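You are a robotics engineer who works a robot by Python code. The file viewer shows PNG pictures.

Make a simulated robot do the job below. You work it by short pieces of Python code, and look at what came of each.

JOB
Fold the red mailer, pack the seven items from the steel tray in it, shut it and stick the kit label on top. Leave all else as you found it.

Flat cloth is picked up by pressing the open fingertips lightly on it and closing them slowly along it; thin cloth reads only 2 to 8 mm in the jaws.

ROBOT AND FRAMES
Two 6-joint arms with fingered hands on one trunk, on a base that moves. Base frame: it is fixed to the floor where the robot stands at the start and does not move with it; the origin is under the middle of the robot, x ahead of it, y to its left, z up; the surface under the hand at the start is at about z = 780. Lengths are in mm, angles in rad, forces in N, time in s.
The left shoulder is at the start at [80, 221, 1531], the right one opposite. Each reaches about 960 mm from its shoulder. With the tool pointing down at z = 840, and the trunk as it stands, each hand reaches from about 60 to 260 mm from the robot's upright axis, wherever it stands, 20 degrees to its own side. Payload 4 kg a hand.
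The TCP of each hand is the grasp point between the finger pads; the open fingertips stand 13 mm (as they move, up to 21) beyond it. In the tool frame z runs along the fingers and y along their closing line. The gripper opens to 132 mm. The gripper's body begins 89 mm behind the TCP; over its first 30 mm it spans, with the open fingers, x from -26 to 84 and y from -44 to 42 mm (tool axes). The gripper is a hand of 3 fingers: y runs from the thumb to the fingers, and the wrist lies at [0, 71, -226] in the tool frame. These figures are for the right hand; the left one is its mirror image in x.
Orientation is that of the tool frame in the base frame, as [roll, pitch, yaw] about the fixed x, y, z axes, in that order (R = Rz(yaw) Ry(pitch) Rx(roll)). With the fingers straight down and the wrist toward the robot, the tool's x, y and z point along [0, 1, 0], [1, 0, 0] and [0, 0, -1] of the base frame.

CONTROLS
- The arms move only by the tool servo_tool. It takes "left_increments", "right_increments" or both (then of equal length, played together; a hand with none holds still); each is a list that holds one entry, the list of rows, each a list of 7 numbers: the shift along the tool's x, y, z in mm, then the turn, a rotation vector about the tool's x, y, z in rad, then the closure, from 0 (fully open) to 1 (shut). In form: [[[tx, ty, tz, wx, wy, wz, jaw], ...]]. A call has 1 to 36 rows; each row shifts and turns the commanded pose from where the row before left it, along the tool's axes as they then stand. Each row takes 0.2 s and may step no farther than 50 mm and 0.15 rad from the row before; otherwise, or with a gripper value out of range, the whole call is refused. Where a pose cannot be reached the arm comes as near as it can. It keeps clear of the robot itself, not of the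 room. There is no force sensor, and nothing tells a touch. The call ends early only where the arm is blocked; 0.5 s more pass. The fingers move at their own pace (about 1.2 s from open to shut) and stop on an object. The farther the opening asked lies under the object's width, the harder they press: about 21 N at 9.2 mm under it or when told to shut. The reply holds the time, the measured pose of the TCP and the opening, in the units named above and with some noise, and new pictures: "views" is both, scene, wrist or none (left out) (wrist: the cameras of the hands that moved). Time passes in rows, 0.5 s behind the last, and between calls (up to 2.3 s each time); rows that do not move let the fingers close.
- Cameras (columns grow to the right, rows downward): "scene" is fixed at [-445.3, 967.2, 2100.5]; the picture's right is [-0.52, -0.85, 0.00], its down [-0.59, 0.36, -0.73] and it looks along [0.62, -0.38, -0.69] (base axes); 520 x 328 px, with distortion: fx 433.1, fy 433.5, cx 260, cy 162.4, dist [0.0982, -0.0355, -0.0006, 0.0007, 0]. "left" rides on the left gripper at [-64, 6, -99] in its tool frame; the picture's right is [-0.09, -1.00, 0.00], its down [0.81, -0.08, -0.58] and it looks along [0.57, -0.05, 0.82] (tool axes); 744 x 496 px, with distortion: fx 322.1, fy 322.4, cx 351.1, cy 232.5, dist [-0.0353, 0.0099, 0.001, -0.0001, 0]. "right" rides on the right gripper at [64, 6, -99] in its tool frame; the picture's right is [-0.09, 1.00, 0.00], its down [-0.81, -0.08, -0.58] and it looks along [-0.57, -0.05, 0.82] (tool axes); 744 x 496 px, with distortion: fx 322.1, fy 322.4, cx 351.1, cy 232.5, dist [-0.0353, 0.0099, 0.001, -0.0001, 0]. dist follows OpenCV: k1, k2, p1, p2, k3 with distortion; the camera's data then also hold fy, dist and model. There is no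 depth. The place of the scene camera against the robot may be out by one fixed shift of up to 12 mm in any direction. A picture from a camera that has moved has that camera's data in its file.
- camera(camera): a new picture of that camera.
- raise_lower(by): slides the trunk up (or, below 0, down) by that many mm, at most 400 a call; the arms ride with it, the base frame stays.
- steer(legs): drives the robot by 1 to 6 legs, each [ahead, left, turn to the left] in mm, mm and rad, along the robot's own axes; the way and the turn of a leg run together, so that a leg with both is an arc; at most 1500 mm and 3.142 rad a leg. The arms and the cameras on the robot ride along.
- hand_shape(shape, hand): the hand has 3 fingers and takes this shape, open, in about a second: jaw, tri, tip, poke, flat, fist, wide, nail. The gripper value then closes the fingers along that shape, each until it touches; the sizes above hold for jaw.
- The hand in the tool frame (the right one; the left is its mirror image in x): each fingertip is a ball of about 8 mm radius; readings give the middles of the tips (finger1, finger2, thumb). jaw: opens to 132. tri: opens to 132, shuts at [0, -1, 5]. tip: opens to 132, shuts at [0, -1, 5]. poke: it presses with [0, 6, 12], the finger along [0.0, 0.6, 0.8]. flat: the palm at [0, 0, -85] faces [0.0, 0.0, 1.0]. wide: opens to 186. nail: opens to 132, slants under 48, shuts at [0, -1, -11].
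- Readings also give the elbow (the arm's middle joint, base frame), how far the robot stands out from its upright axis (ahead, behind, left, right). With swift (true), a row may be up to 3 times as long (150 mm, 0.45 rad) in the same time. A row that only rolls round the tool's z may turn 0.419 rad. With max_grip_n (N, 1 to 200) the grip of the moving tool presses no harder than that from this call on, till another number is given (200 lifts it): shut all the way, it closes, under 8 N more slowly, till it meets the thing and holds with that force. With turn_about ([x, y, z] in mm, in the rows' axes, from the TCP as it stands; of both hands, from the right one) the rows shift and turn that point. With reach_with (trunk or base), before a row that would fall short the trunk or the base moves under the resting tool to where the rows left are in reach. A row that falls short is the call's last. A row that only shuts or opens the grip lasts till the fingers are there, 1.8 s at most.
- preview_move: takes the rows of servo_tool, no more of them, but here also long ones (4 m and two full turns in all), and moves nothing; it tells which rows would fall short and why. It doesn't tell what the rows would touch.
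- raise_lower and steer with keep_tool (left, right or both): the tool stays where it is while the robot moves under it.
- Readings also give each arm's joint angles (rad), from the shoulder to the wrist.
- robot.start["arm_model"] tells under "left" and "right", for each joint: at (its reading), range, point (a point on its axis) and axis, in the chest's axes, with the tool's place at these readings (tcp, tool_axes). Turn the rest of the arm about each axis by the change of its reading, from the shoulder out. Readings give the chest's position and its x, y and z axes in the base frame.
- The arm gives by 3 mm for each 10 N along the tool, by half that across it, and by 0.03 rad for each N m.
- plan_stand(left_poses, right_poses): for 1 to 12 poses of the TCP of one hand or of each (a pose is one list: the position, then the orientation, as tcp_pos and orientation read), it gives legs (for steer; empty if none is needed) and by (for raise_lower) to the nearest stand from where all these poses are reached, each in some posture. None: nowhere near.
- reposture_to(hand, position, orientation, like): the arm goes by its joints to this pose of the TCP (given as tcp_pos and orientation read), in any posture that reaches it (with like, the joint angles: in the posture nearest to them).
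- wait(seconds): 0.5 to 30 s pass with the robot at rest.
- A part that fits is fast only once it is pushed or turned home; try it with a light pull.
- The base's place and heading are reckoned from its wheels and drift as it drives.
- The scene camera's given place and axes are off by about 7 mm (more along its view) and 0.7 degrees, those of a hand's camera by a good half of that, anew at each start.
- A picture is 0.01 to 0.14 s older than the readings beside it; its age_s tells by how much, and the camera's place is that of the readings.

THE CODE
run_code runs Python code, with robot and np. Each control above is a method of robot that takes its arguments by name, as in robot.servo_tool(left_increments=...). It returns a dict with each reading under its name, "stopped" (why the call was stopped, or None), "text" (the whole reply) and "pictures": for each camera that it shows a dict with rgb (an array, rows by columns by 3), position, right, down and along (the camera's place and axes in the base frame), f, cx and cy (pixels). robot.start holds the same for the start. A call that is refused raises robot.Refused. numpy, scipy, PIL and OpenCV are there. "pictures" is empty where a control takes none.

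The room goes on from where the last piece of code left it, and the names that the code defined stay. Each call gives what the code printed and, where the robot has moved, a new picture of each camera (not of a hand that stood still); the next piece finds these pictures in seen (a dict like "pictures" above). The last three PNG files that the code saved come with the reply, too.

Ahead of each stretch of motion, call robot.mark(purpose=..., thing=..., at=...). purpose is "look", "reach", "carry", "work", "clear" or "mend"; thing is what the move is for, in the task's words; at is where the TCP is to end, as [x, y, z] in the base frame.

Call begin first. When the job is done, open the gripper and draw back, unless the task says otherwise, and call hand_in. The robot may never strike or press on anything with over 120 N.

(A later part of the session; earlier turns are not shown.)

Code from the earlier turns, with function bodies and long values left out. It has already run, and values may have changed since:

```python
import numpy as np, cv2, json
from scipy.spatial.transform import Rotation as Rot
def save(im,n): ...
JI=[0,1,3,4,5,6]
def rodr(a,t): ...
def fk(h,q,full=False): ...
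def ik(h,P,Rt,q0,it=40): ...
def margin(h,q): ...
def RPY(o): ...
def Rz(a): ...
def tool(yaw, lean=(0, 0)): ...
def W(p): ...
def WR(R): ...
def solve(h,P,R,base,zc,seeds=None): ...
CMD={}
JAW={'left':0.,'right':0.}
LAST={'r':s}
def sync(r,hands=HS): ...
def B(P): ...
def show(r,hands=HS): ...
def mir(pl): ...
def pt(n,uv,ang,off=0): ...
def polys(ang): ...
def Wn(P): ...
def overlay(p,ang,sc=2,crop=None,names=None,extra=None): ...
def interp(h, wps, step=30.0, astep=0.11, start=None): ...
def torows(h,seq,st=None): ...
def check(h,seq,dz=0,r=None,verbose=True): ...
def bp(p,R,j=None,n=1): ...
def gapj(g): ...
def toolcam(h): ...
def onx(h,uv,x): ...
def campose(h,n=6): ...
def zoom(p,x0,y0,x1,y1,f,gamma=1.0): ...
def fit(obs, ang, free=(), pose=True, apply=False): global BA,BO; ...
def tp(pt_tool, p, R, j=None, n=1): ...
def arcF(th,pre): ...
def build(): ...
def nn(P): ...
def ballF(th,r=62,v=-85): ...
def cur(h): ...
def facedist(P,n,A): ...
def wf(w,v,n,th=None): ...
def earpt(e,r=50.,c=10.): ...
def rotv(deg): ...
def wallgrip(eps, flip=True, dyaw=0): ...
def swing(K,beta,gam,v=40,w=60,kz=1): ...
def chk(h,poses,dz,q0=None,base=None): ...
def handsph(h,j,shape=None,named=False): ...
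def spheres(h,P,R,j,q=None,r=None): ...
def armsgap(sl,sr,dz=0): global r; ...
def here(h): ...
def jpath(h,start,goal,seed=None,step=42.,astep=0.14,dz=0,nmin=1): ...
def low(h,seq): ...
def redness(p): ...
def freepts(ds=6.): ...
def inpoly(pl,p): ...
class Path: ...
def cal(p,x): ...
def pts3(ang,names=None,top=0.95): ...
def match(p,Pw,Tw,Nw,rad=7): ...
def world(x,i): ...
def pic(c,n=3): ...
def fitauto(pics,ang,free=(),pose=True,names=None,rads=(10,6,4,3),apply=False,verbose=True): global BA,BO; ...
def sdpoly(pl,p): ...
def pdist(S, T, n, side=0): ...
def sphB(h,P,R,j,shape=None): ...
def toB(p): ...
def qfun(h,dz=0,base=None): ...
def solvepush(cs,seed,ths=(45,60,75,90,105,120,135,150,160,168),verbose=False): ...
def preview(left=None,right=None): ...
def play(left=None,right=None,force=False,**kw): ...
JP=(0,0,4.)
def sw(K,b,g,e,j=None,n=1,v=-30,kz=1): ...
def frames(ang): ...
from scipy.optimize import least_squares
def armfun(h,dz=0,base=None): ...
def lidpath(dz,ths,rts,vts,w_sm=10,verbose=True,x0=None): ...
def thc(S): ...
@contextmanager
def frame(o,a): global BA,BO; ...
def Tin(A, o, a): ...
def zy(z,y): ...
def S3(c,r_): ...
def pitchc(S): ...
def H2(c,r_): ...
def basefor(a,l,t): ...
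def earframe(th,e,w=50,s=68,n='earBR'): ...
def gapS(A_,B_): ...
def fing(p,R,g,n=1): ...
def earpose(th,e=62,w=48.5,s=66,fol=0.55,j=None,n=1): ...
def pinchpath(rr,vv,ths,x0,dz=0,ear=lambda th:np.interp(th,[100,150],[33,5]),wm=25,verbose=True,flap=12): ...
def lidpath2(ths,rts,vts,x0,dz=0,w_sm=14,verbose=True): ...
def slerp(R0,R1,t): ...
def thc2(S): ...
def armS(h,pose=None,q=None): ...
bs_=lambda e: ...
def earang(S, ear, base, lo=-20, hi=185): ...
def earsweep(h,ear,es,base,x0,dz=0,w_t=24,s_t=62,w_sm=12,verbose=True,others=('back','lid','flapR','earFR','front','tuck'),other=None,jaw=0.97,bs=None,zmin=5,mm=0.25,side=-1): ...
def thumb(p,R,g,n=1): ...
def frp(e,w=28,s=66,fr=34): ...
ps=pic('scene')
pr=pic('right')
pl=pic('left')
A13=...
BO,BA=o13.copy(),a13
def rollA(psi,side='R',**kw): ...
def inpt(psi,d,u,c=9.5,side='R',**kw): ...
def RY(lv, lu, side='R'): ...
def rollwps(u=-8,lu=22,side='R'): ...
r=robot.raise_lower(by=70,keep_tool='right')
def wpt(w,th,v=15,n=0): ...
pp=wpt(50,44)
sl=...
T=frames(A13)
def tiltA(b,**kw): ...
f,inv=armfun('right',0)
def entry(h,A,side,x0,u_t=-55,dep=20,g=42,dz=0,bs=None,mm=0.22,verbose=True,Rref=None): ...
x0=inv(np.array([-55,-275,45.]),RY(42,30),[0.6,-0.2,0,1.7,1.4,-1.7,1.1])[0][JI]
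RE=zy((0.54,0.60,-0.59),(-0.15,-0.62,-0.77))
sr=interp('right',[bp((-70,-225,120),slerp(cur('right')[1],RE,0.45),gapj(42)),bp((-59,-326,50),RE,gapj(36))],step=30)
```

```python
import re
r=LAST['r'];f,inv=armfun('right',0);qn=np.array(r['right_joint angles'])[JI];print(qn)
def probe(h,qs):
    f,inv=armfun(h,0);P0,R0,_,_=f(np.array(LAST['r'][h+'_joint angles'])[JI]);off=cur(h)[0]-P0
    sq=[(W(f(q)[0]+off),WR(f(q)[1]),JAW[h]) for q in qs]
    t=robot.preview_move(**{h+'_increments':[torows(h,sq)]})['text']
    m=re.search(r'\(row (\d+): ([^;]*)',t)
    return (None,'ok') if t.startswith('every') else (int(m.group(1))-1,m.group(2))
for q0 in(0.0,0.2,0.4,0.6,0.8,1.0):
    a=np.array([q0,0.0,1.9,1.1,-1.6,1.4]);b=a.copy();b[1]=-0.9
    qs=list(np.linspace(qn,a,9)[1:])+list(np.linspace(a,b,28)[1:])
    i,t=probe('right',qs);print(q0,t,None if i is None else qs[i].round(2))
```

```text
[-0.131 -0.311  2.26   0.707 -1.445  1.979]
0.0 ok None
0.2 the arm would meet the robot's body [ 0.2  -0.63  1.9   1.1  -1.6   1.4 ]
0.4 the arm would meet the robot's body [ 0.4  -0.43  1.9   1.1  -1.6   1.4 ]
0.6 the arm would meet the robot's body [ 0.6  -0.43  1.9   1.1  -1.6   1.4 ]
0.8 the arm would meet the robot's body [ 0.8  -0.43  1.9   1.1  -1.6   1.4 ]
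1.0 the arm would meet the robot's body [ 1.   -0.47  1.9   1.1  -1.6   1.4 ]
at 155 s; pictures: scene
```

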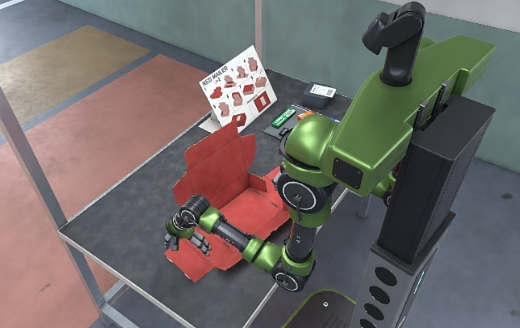

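```python
def bodym(q): return q[1]-np.interp(q[0],[0,0.1,0.2,0.35],[-1.1,-0.85,-0.62,-0.42])
def qs_(h,seq,dz=0,base=None):
    global r
    r=LAST['r'];return [c[2] for c in chk(h,seq,dz,base=base)]
def rep(h,seq,dz=0,base=None):
    global r
    r=LAST['r'];ck=chk(h,seq,dz,base=base);m=np.array([c[0] for c in ck]);b=np.array([bodym(c[2]) for c in ck])
    print(h,len(seq),'rows; margin %.2f (row %d, joint %d) body %.2f (row %d) low %.0f'%(m.min(),m.argmin(),ck[m.argmin()][1],b.min(),b.argmin(),low(h,seq).min()))
sr=interp('right',[bp((-40,-240,115),slerp(cur('right')[1],RE,0.4),gapj(42)),bp((-48,-300,80),slerp(cur('right')[1],RE,0.8)),bp((-59,-326,50),RE,gapj(36))],step=32)
rep('right',sr);T=frames(A13);print([round(pdist(sphB('right',*toB(p)),T,'earFR').min()) for p in sr])
robot.mark(purpose='reach',thing='front wall of the red mailer',at=sl[-1][0].tolist())
r=play(sl,sr,max_grip_n=200)
ps=pic('scene');pr=pic('right');pl=pic('left')
with frame(BO,BA):
    A14=fitauto([ps,pr,pl],dict(A13,front=45),free=('back','lid','front','earFR','earBR'),apply=True,rads=(12,8,4,3));o14,a14=BO.copy(),BA
    save(overlay(pl,A14,2),'l.png');save(overlay(pr,A14,2),'r.png')
```

```text
right 8 rows; margin 0.13 (row 7, joint 4) body 0.12 (row 3) low 12
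[26, 34, 54, 63, 78, 95, 108, 123]
left rows 15 min margin 0.20 at 0 end 0.47 q [-0.82 -0.51  0.    2.09 -0.83 -0.93 -2.09]
right rows 8 min margin 0.13 at 7 end 0.13 q [ 0.89 -0.21  0.    1.57  1.55 -1.88  1.12]
t 161.3 stopped None chest [73.1, 265.2, 1389.1] base [69.0, 266.4, 0.303]
left box [-129.8   14.8   39.1] err [ 0.4 -0.2 -0.4] rerr [-0.001 -0.001 -0.001] gap 4.2 marg [1.03 0.64 0.46 2.02 1.07 0.93]
   tips tool [[-12.5, 9.1, 3.6], [11.7, 8.9, 5.0], [-0.4, -6.5, 1.7]] box [[-137.3, 27.3, 32.8], [-136.7, 3.1, 31.6], [-123.1, 15.2, 39.5]]
right box [ -59.7 -326.3   51.4] err [-0.7 -0.3  1.4] rerr [ 0.001 -0.002  0.   ] gap 35.9 marg [0.96 0.94 0.98 1.31 0.12 1.87]
   tips tool [[12.0, 26.3, 5.2], [-12.2, 26.5, 4.6], [0.5, -27.0, 4.8]] box [[-50.9, -345.5, 31.1], [-71.3, -333.8, 25.3], [-52.7, -306.9, 69.5]]
fit BO [508.2 457.1 780. ] BA 0.2577 {'back': 81.4, 'lid': -1.7, 'front': 42.9, 'earFR': 65.9, 'earBR': 80.1} n [254, 138, 51] med 0.44
at 161 s; pictures: scene, right, left, l.png, r.png
```

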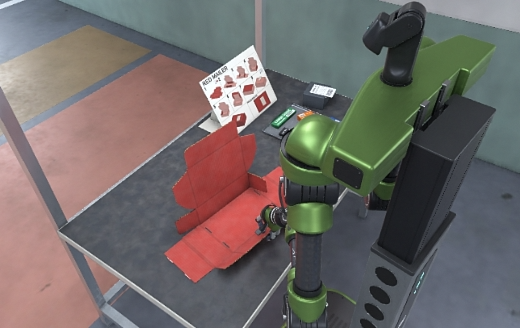

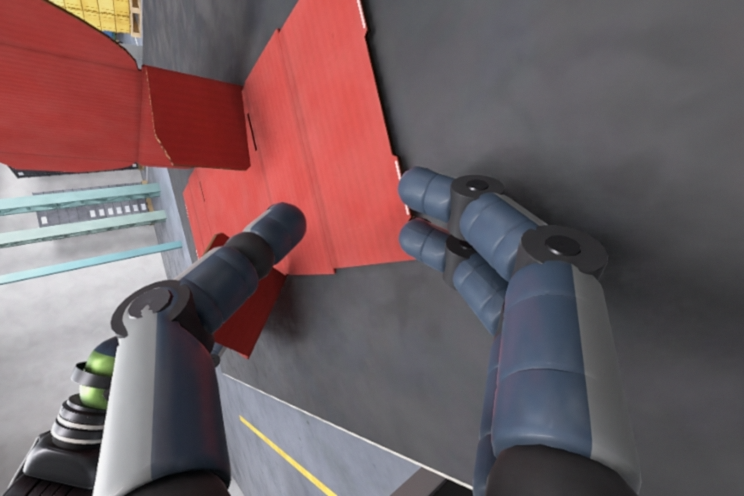

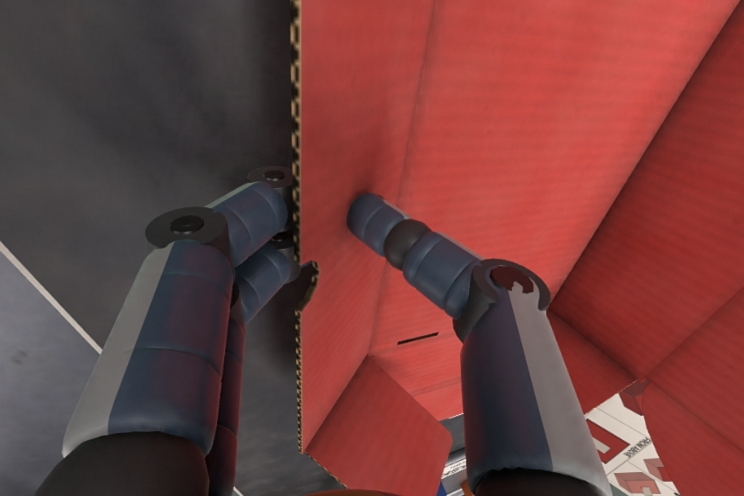

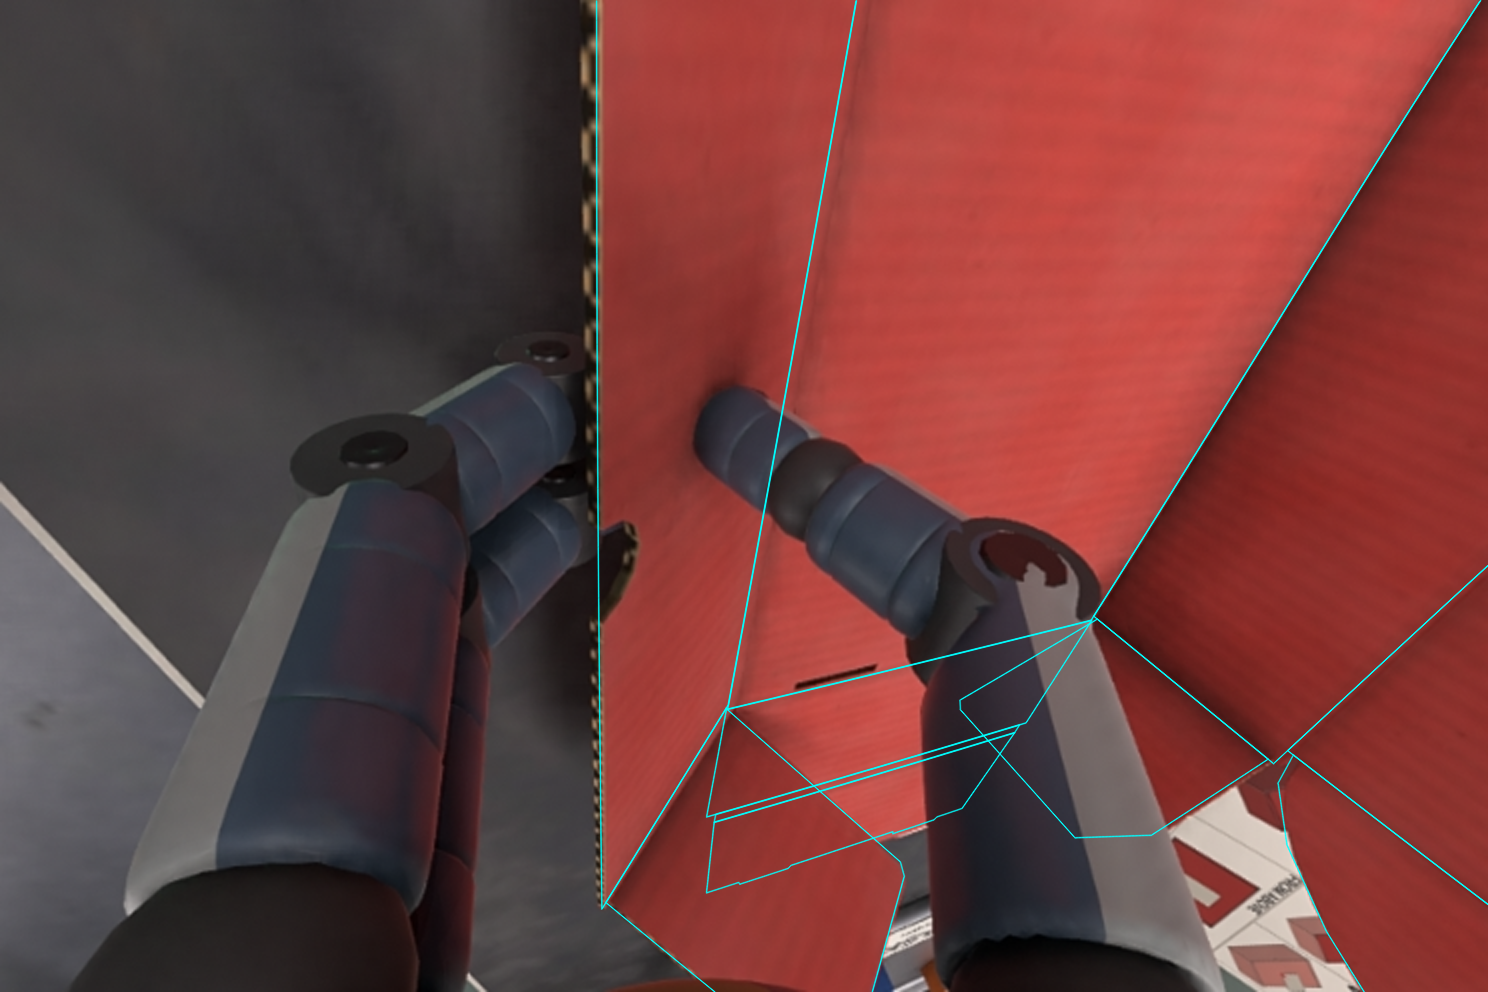

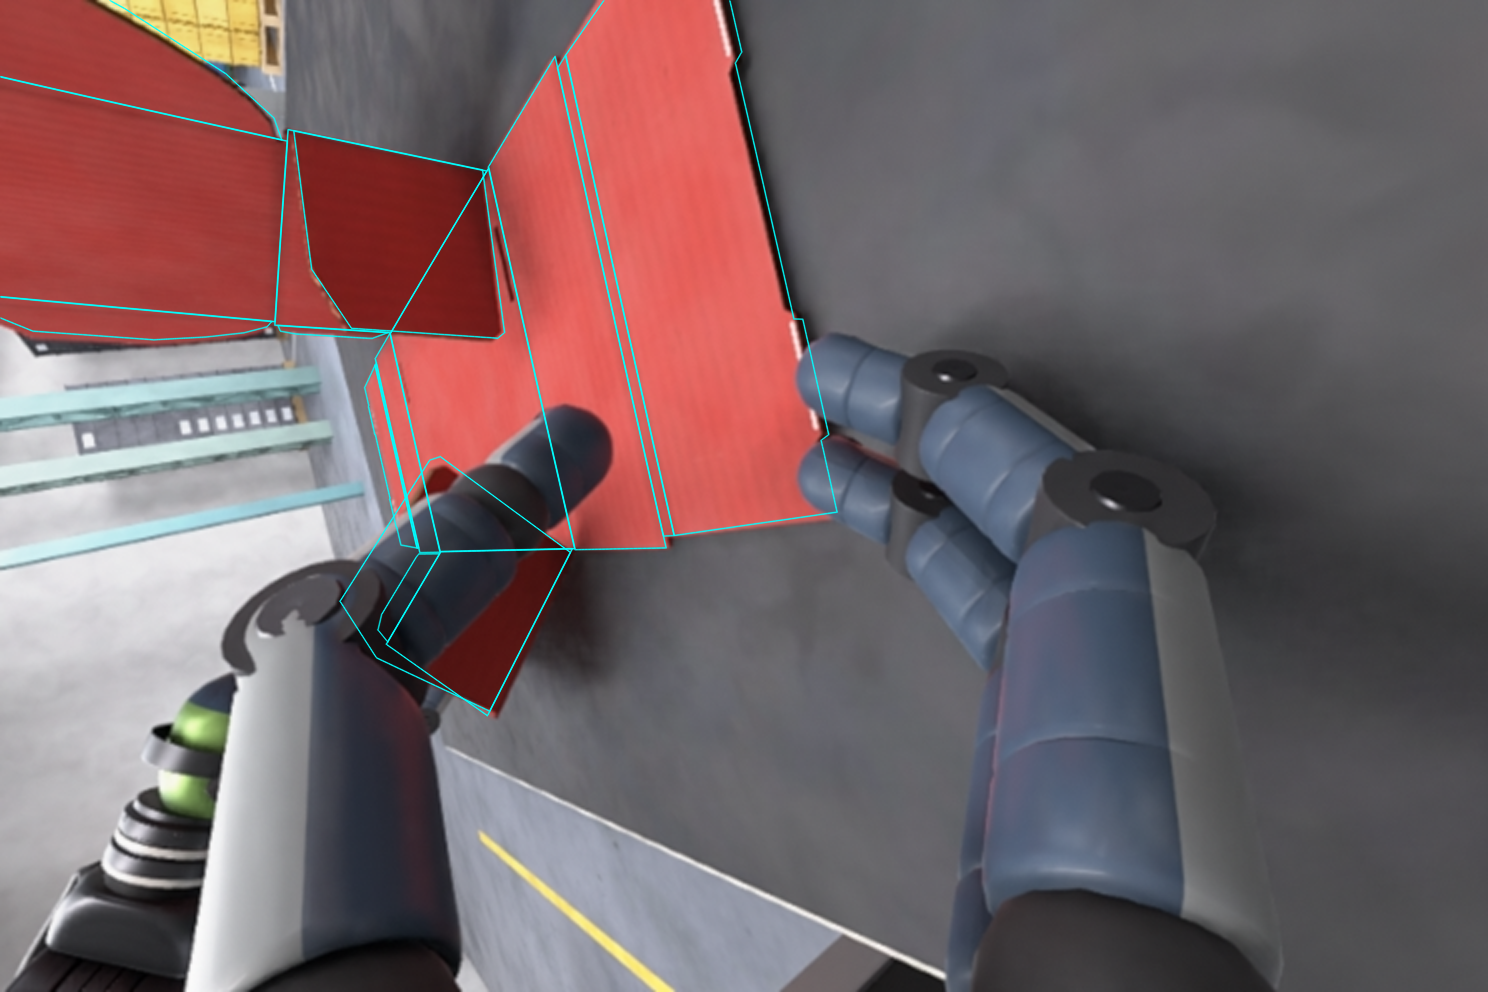

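```python
BO,BA=np.array([510.0,456.0,780.]),0.255
def swl(b,g,off=27,dz=0,n=1,v=13.3,w=51): return tp(JP,swing(93,b,g,v=v,w=w)+[0,0,dz],wallgrip(b+g+off),None,n)
sl=interp('left',[swl(0,52),swl(1,60),swl(5,65),swl(10,67),swl(15.5,68,n=2)],astep=0.15)
sr=here('right')*(len(sl)+1)+interp('right',[bp((-58,-300,43),RE),bp((-58,-272,42),RE,None,2)])
rep('left',sl);rep('right',sr)
T=frames(dict(pitch=15.5));print([(round(pdist(sphB('right',*toB(p))[:18],T,'inR').min()),round(pdist(sphB('right',*toB(p))[18:],T,'inR').min())) for p in sr[-4:]])
robot.mark(purpose='reach',thing='right side panel of the red mailer',at=sr[-1][0].tolist())
r=play(sl,sr)
ps=pic('scene');pr=pic('right');pl=pic('left')
with frame(BO,BA):
    A15=fitauto([ps,pr,pl],dict(A14,front=68,pitch=15,back=77,lid=0),free=('pitch','back','lid','front','outR'),apply=True,rads=(12,8,4,3));o15,a15=BO.copy(),BA
    save(overlay(pl,A15,2),'l.png');save(overlay(pr,A15,2),'r.png')
```

```text
left 8 rows; margin 0.22 (row 7, joint 5) body 0.66 (row 0) low 30
right 12 rows; margin 0.13 (row 0, joint 4) body 0.13 (row 11) low 4
[(20, 12), (10, 6), (6, 6), (2, 5)]
left rows 8 min margin 0.22 at 7 end 0.22 q [-0.44 -0.02  0.    2.02 -0.13 -1.68 -2.78]
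right rows 12 min margin 0.13 at 0 end 0.28 q [ 0.74 -0.29  0.    1.62  1.57 -1.73  1.09]
t 164.1 stopped None chest [73.5, 265.2, 1389.1] base [69.0, 266.4, 0.303]
left box [-90.7  12.9 106. ] err [-0.1 -0.4  0.9] rerr [-0.    -0.003 -0.001] gap 3.8 marg [1.42 1.11 0.52 2.73 0.33 0.22]
   tips tool [[-11.9, 8.7, 5.2], [11.7, 8.9, 5.0], [-0.4, -6.5, 1.7]] box [[-100.6, 24.8, 104.1], [-100.8, 1.2, 104.4], [-85.2, 13.3, 102.1]]
right box [ -57.8 -273.5   43.4] err [ 0.2 -1.5  1.4] rerr [-0.002 -0.002 -0.003] gap 35.9 marg [1.12 0.85 0.93 1.29 0.27 1.92]
   tips tool [[12.0, 26.3, 5.2], [-12.2, 26.5, 4.6], [0.5, -27.0, 4.8]] box [[-49.0, -292.8, 23.1], [-69.3, -281.0, 17.3], [-50.6, -254.1, 61.4]]
fit BO [511.6 456.3 780. ] BA 0.2477 {'pitch': 15.7, 'back': 75.3, 'lid': -2.3, 'front': 62.7, 'outR': 1.4} n [152, 80, 34] med 0.4
at 164 s; pictures: scene, right, left, l.png, r.png
```

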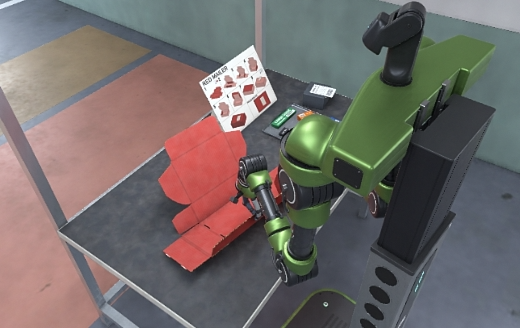

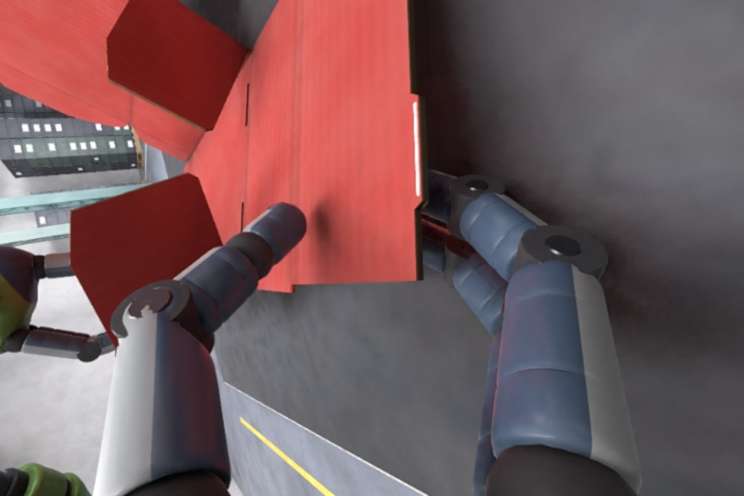

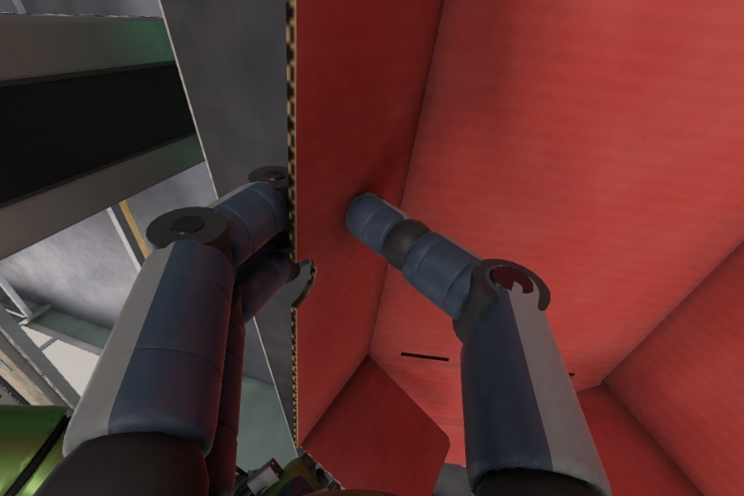

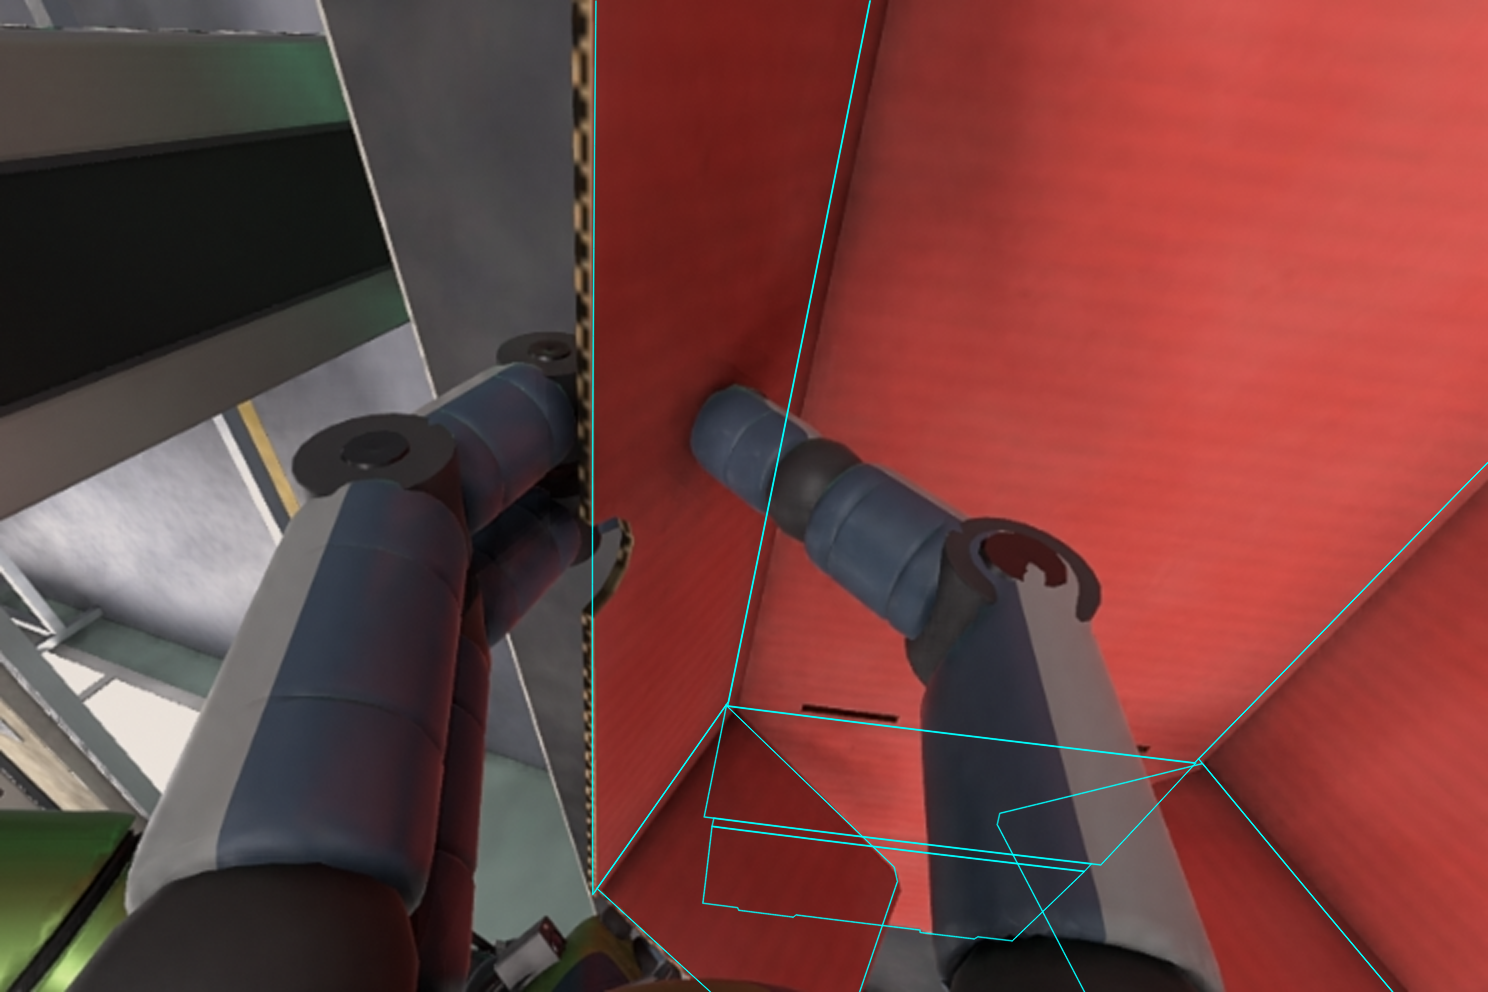

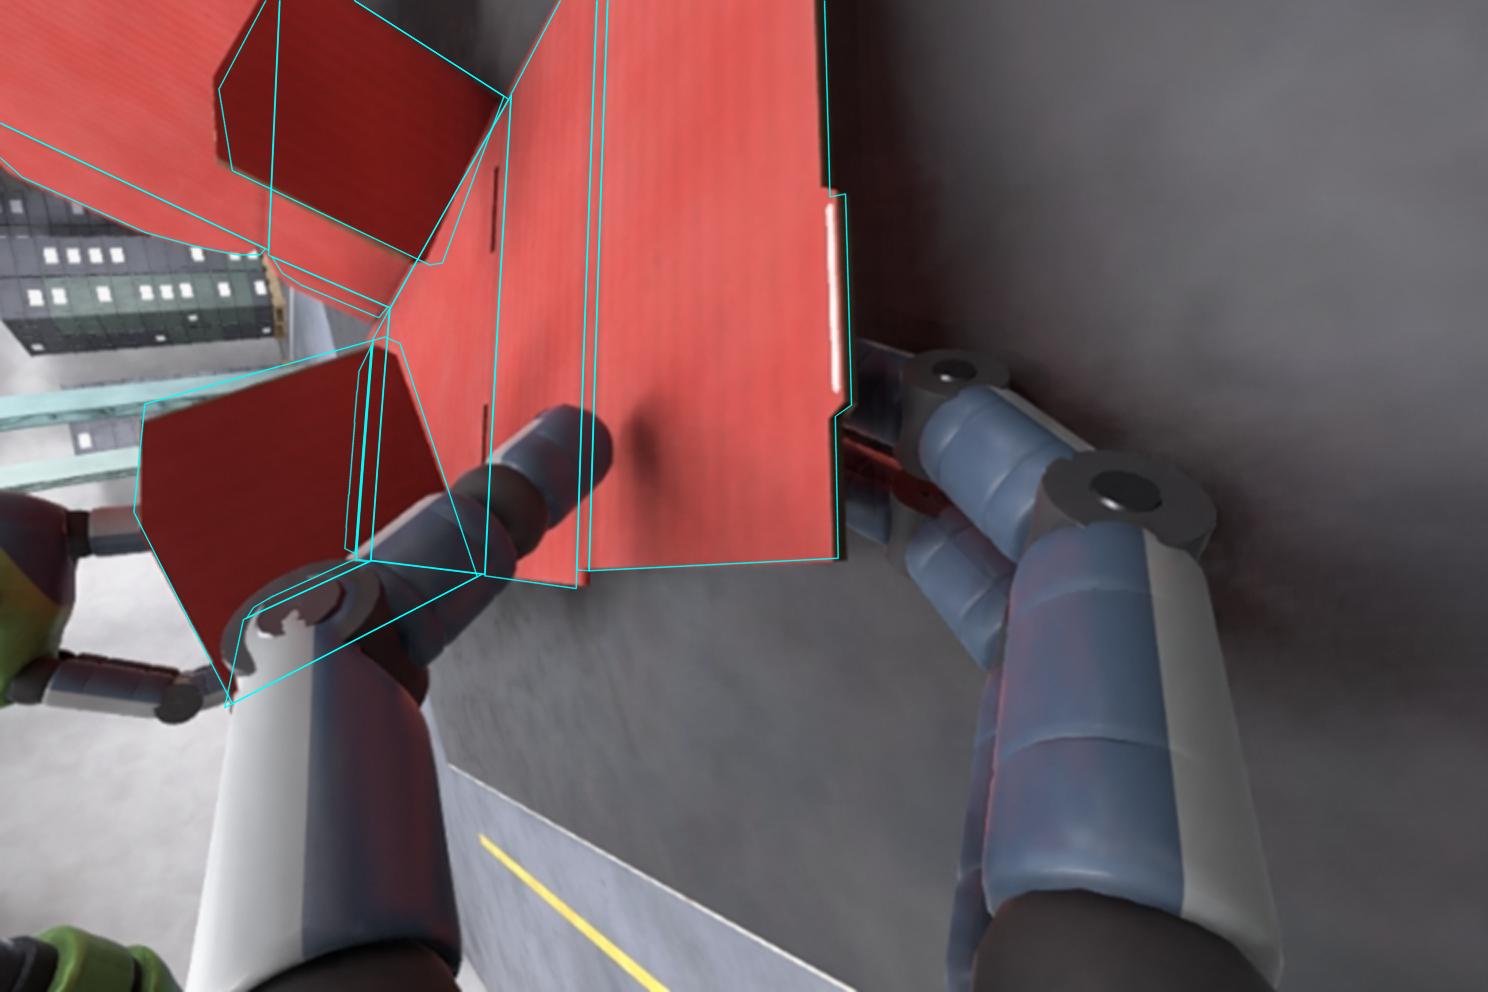

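```python
BO,BA=np.array([511.0,456.2,780.]),0.252
LU=24
def swl(b,g,eps,dz=0,n=1,v=13.3,w=51): return tp(JP,swing(93,b,g,v=v,w=w)+[0,0,dz],wallgrip(eps),None,n)
sl=interp('left',[swl(10,65,107),swl(5,68,104),swl(0,70,101),swl(0,71,101,-6)],astep=0.15)
sr=here('right')+interp('right',[bp((-57,-266,44),RE,gapj(38),3)])
w1=[fing(inpt(22,57,-52),slerp(RE,RY(47,LU),.25),44),fing(inpt(33,56,-44),slerp(RE,RY(47,LU),.55),48),fing(inpt(44,55,-34),slerp(RE,RY(47,LU),.85),52),fing(inpt(55,54,-24),RY(47,LU),54),fing(inpt(66,53,-14),RY(46,LU),55),fing(inpt(75,52,-6),RY(45,LU),55),fing(inpt(82,52,0),RY(45,LU),55),fing(inpt(87,51,4),RY(45,LU),55)]
sr+=interp('right',w1,step=36,astep=0.15,start=sr[-1])
sl+=[sl[-1]]*(len(sr)-len(sl)-4)
sl+=interp('left',[swl(0,76,103,-6),swl(0,81,105,-6),swl(0,86,107,-6),swl(0,88,108,-6)],start=sl[-1])
rep('left',sl);rep('right',sr);print(armsgap(sl,sr).round(0))
robot.mark(purpose='work',thing='right side wall of the red mailer',at=sr[-1][0].tolist())
r=play(sl,sr)
ps=pic('scene');pr=pic('right');pl=pic('left')
with frame(BO,BA):
    A16=fitauto([ps,pr,pl],dict(back=77,lid=0,front=87,earFR=88,earBR=88,earBL=-13,outR=82,stripR=5,inR=5),free=('back','lid','front','outR','stripR'),apply=True,rads=(12,8,4,3));o16,a16=BO.copy(),BA
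    save(overlay(pl,A16,2),'l.png');save(overlay(pr,A16,2),'r.png');save(overlay(ps,A16,3),'s.png')
```

```text
left 12 rows; margin 0.25 (row 0, joint 5) body 0.90 (row 3) low 32
right 12 rows; margin 0.28 (row 4, joint 4) body 0.12 (row 3) low 4
[243. 240. 238. 235. 222. 199. 174. 151. 126. 104.  87.  76.]
left rows 12 min margin 0.25 at 0 end 0.25 q [-0.46 -0.09  0.    1.93 -0.15 -1.48 -2.75]
right rows 12 min margin 0.28 at 4 end 0.57 q [ 0.18 -0.22  0.    1.99  1.49 -1.39  1.49]
t 167.0 stopped None chest [71.7, 264.5, 1389.1] base [68.9, 266.4, 0.303]
left box [-96.   12.7  54.1] err [-2.4 -0.6  4.3] rerr [ 0.001 -0.005  0.003] gap 4.6 marg [1.4  1.05 0.61 2.71 0.52 0.26]
   tips tool [[-11.8, 9.6, 5.3], [12.1, 9.8, 3.9], [0.5, -5.2, 1.8]] box [[-106.7, 24.5, 52.0], [-106.4, 0.6, 53.4], [-91.5, 12.2, 50.8]]
right box [  -1.4 -137.2  173.4] err [-3.3 -2.7  2.8] rerr [ 0.002 -0.003 -0.002] gap 55.1 marg [1.68 0.91 0.55 1.37 0.61 1.51]
   tips tool [[11.9, 35.7, 5.1], [-11.8, 35.3, 4.8], [0.4, -36.1, 4.4]] box [[11.6, -162.6, 148.3], [-10.1, -155.6, 141.9], [0.8, -109.0, 196.2]]
fit BO [516.9 457.6 780. ] BA 0.2694 {'back': 74.4, 'lid': -2.8, 'front': 76.3, 'outR': 79.7, 'stripR': 9.9} n [229, 112, 37] med 0.29
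at 167 s; pictures: scene, right, left, l.png, r.png, s.png
```

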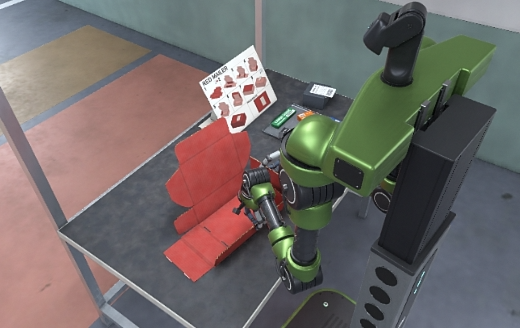

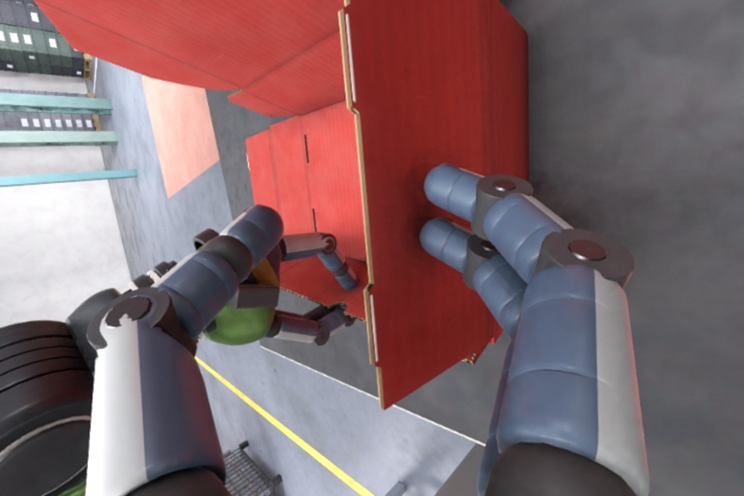

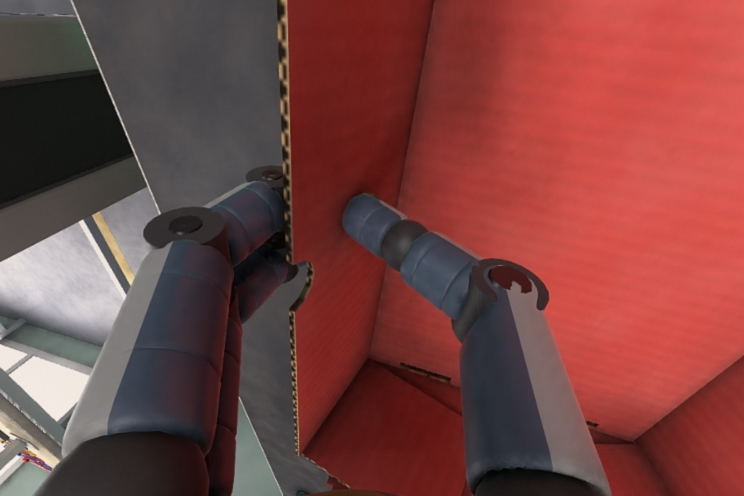

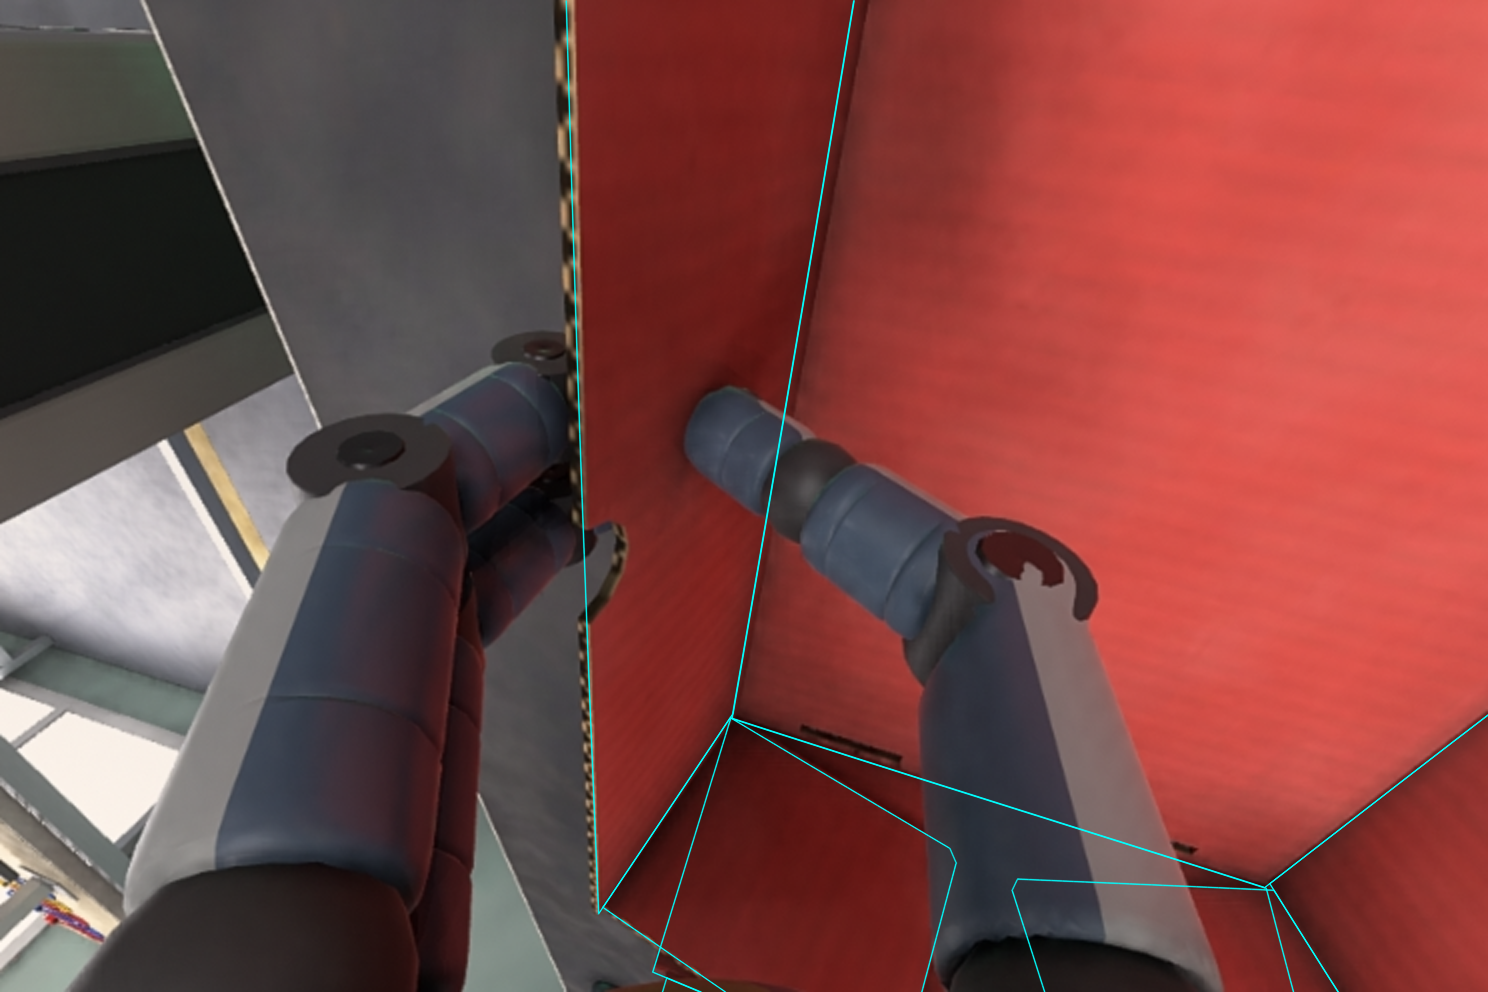

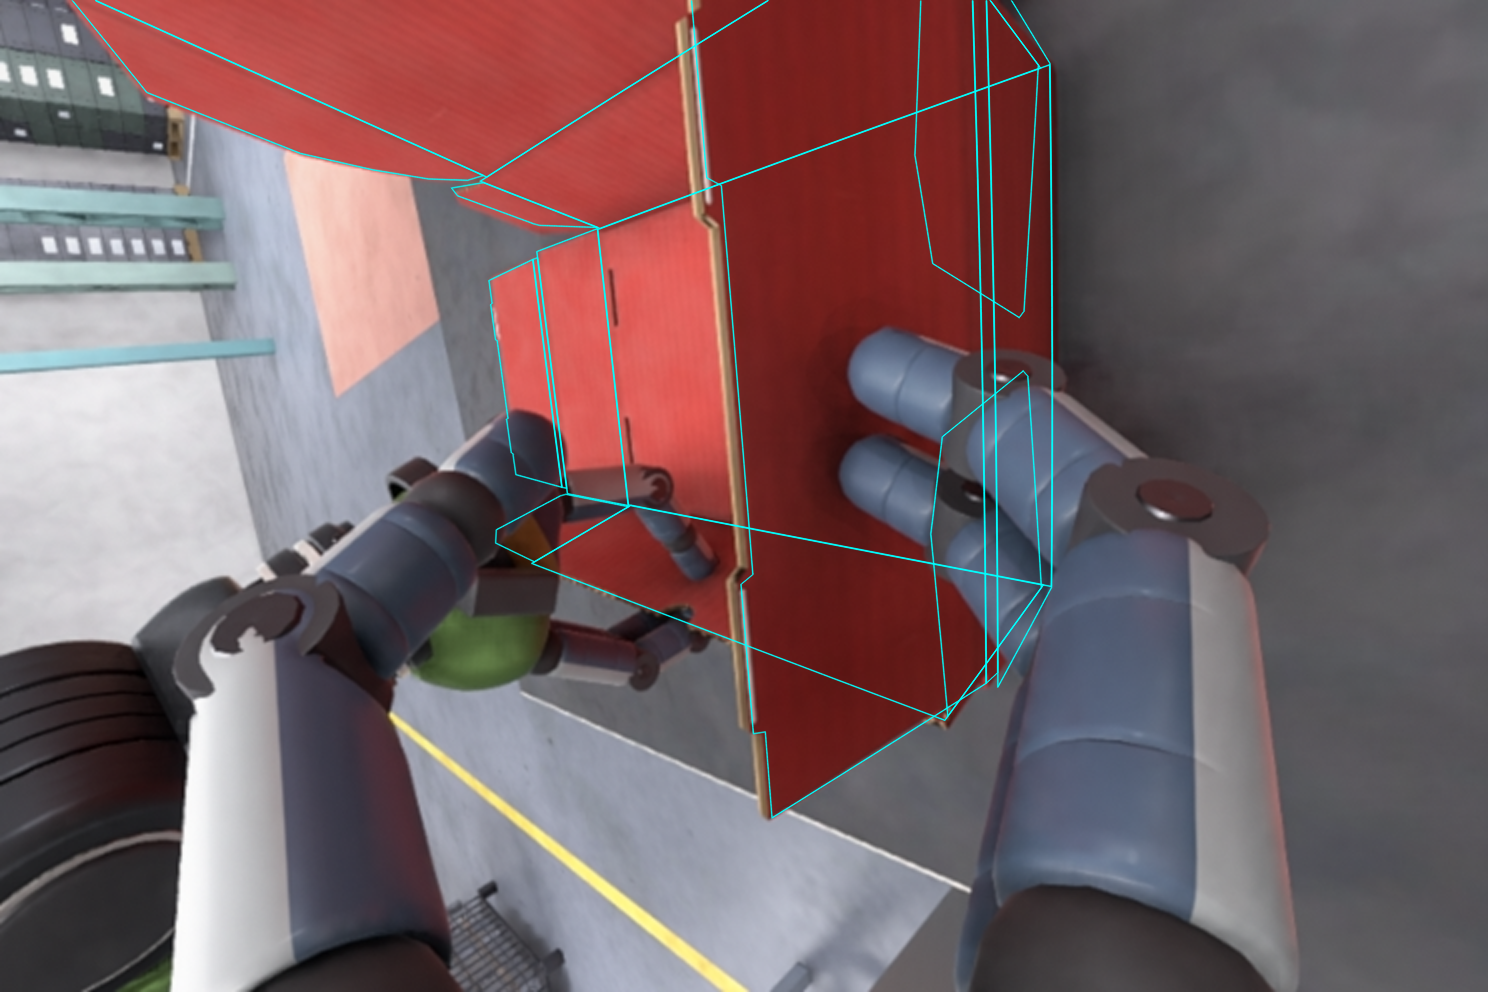

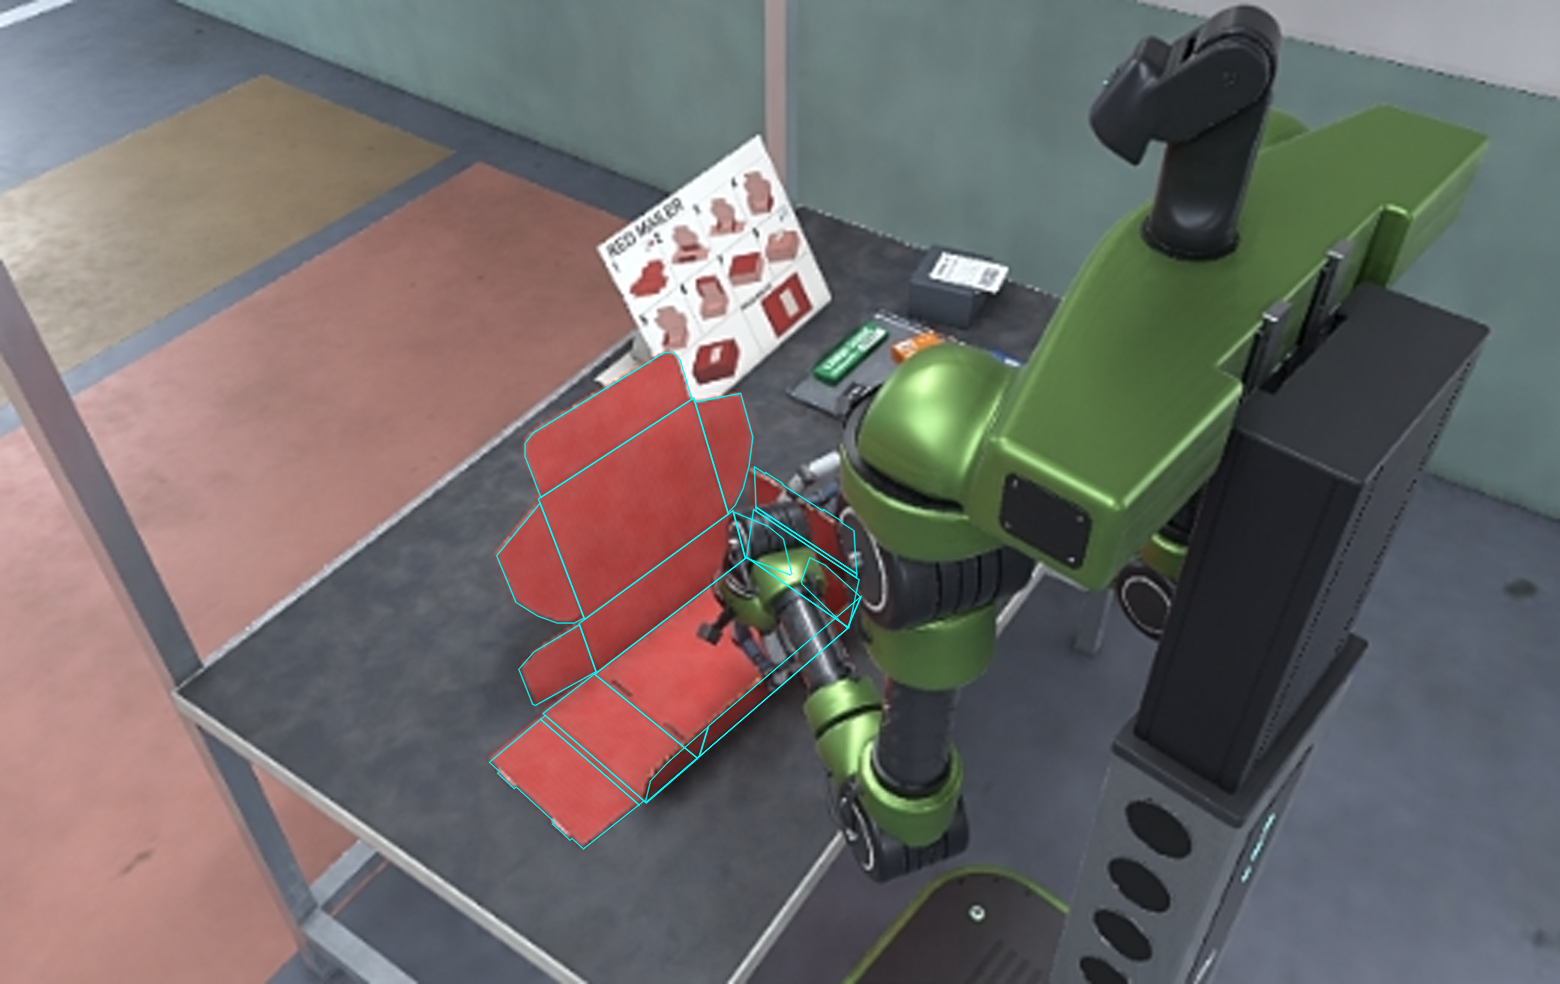

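```python
BO,BA=o16.copy(),a16
r=LAST['r'];show(r);Pl,Rl=cur('left');pj=Pl+Rl@JP;print(pj)
def Lpose(deps,roll,dyaw=0):
    a=np.radians(deps);Ry_=Rot.from_rotvec([0,a,0]).as_matrix();k=np.array([-93,pj[1],1-5.]);p=k+Ry_@(pj-k)
    nrm=Ry_@np.array([np.sin(np.radians(76)),0,np.cos(np.radians(76))])
    return tp(JP,p,Rz(np.radians(dyaw))@Rot.from_rotvec(-nrm*np.radians(roll)).as_matrix()@Ry_@Rl)
U0=8
w2=[(100,fing(inpt(100,51,U0),RY(45,LU),53)),(116,fing(inpt(116,50,U0),RY(44,LU),46)),(132,fing(inpt(132,49,U0),RY(42,LU),32)),(148,fing(inpt(148,48,U0),RY(33,LU),14)),(163,fing(inpt(163,47,U0),RY(20,LU),4)),(178,fing(inpt(178,47,U0),RY(3,LU),4))]
w3=[(psi,thumb(inpt(psi,d,U0),RY(lv,LU),g)) for psi,lv,g,d in((183,-9,8,66),(184,-11,38,66),(186,-10,68,66),(196,2,66,65),(212,4,56,64),(230,3,41,63),(247,1,24,62),(260,0,11,62))]
sq=[(p[0],p[1],p[2]) for _,p in w2+w3]
for roll in(0,12,22):
    lp=Lpose(12,roll,1);lp=(lp[0],lp[1],1.0);rep('left',[lp]);print(roll,armsgap([lp],sq).round(0),[round(pdist(sphB('left',*toB(lp)),frames(rollA(ps_)),'inR').min()) for ps_ in(135,160,180,200)])
rep('right',sq)
for (ps_,p) in w2+w3:
    S=sphB('right',*toB(p));T=frames(rollA(ps_,back=80,front=88,earFR=90,earBR=90));print(ps_,B(p[0]).round(0),S[[0,9,18],:3].round(0).tolist(),[(round(pdist(S[:18],T,k).min()),round(pdist(S[18:27],T,k).min()),round(pdist(S[27:],T,k).min())) for k in('inR','stripR','outR')],round(pdist(S,T,'flapR').min()))
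```

```text
t 167.0 stopped None chest [71.7, 264.5, 1389.1] base [68.9, 266.4, 0.303]
left box [-101.8   14.6   54.1] err [-2.4 -0.5  4.3] rerr [ 0.001 -0.005  0.003] gap 4.6 marg [1.4  1.05 0.61 2.71 0.52 0.26]
   tips tool [[-11.8, 9.6, 5.3], [12.1, 9.8, 3.9], [0.5, -5.2, 1.8]] box [[-112.4, 26.6, 52.0], [-112.5, 2.7, 53.4], [-97.4, 14.1, 50.8]]
right box [  -9.8 -136.9  173.4] err [-3.4 -2.6  2.8] rerr [ 0.002 -0.003 -0.002] gap 55.1 marg [1.68 0.91 0.55 1.37 0.61 1.51]
   tips tool [[11.9, 35.7, 5.1], [-11.8, 35.3, 4.8], [0.4, -36.1, 4.4]] box [[2.7, -162.5, 148.3], [-18.9, -155.2, 141.9], [-7.2, -108.7, 196.2]]
[-100.629   15.174   45.969]
left 1 rows; margin 0.21 (row 0, joint 5) body 1.16 (row 0) low 33
0 [52. 42. 40. 35. 20.  7. -9. -1. 14. 40. 46. 51. 57. 62.] [54, 47, 45, 52]
left 1 rows; margin 0.13 (row 0, joint 5) body 1.12 (row 0) low 33
12 [79. 69. 66. 63. 47. 33. 22. 32. 48. 61. 67. 71. 75. 82.] [79, 62, 54, 54]
left 1 rows; margin 0.05 (row 0, joint 5) body 1.09 (row 0) low 34
22 [101.  90.  87.  85.  69.  50.  43.  53.  65.  75.  75.  74.  78.  85.] [100, 73, 59, 55]
right 14 rows; margin 0.56 (row 8, joint 2) body 0.61 (row 0) low 9
100 [   6. -118.  171.] [[22.0, -138.0, 142.0], [0.0, -131.0, 135.0], [11.0, -86.0, 188.0]] [(-9, 31, 68), (35, 100, 125), (42, 107, 131)] 85
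116 [   6. -105.  166.] [[22.0, -123.0, 140.0], [-0.0, -116.0, 133.0], [11.0, -75.0, 179.0]] [(-8, 21, 76), (37, 98, 116), (44, 105, 122)] 85
132 [  6. -96. 154.] [[21.0, -111.0, 134.0], [-1.0, -104.0, 127.0], [10.0, -72.0, 162.0]] [(-9, 6, 84), (35, 87, 104), (43, 94, 110)] 86
148 [  6. -90. 137.] [[20.0, -101.0, 126.0], [-2.0, -96.0, 118.0], [9.0, -74.0, 139.0]] [(-8, -2, 87), (30, 69, 95), (38, 76, 101)] 88
163 [  6. -85. 121.] [[19.0, -94.0, 117.0], [-3.0, -91.0, 108.0], [8.0, -74.0, 119.0]] [(-6, 0, 87), (27, 58, 92), (34, 65, 98)] 89
178 [  6. -78. 106.] [[19.0, -88.0, 105.0], [-3.0, -87.0, 95.0], [8.0, -68.0, 101.0]] [(-6, -1, 87), (28, 58, 93), (35, 64, 100)] 89
183 [  6. -79. 101.] [[20.0, -91.0, 102.0], [-2.0, -93.0, 92.0], [9.0, -69.0, 93.0]] [(-5, -3, 85), (27, 56, 98), (34, 62, 105)] 87
184 [  6. -94. 103.] [[22.0, -121.0, 103.0], [0.0, -123.0, 93.0], [11.0, -69.0, 88.0]] [(-5, -7, 87), (2, 55, 96), (9, 61, 103)] 78
186 [   6. -109.  103.] [[23.0, -151.0, 103.0], [1.0, -153.0, 94.0], [12.0, -69.0, 84.0]] [(10, -8, 88), (7, 55, 91), (7, 61, 97)] 78
196 [   6. -110.   82.] [[23.0, -151.0, 74.0], [1.0, -150.0, 64.0], [12.0, -69.0, 72.0]] [(9, -8, 66), (2, 55, 66), (1, 61, 71)] 77
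212 [   6. -110.   63.] [[23.0, -146.0, 54.0], [1.0, -145.0, 44.0], [12.0, -74.0, 54.0]] [(8, -7, 47), (1, 50, 47), (-4, 56, 51)] 81
230 [   6. -114.   47.] [[22.0, -142.0, 40.0], [0.0, -141.0, 30.0], [11.0, -85.0, 38.0]] [(7, -5, 32), (1, 40, 32), (-8, 45, 35)] 79
247 [   6. -120.   36.] [[21.0, -140.0, 32.0], [-1.0, -139.0, 22.0], [10.0, -100.0, 27.0]] [(7, -2, 23), (2, 31, 23), (-9, 30, 24)] 77
260 [   6. -126.   29.] [[20.0, -139.0, 27.0], [-2.0, -139.0, 18.0], [9.0, -112.0, 23.0]] [(8, -1, 19), (3, 23, 18), (-9, 18, 18)] 76
at 167 s; pictures: none, as the robot has not moved
```

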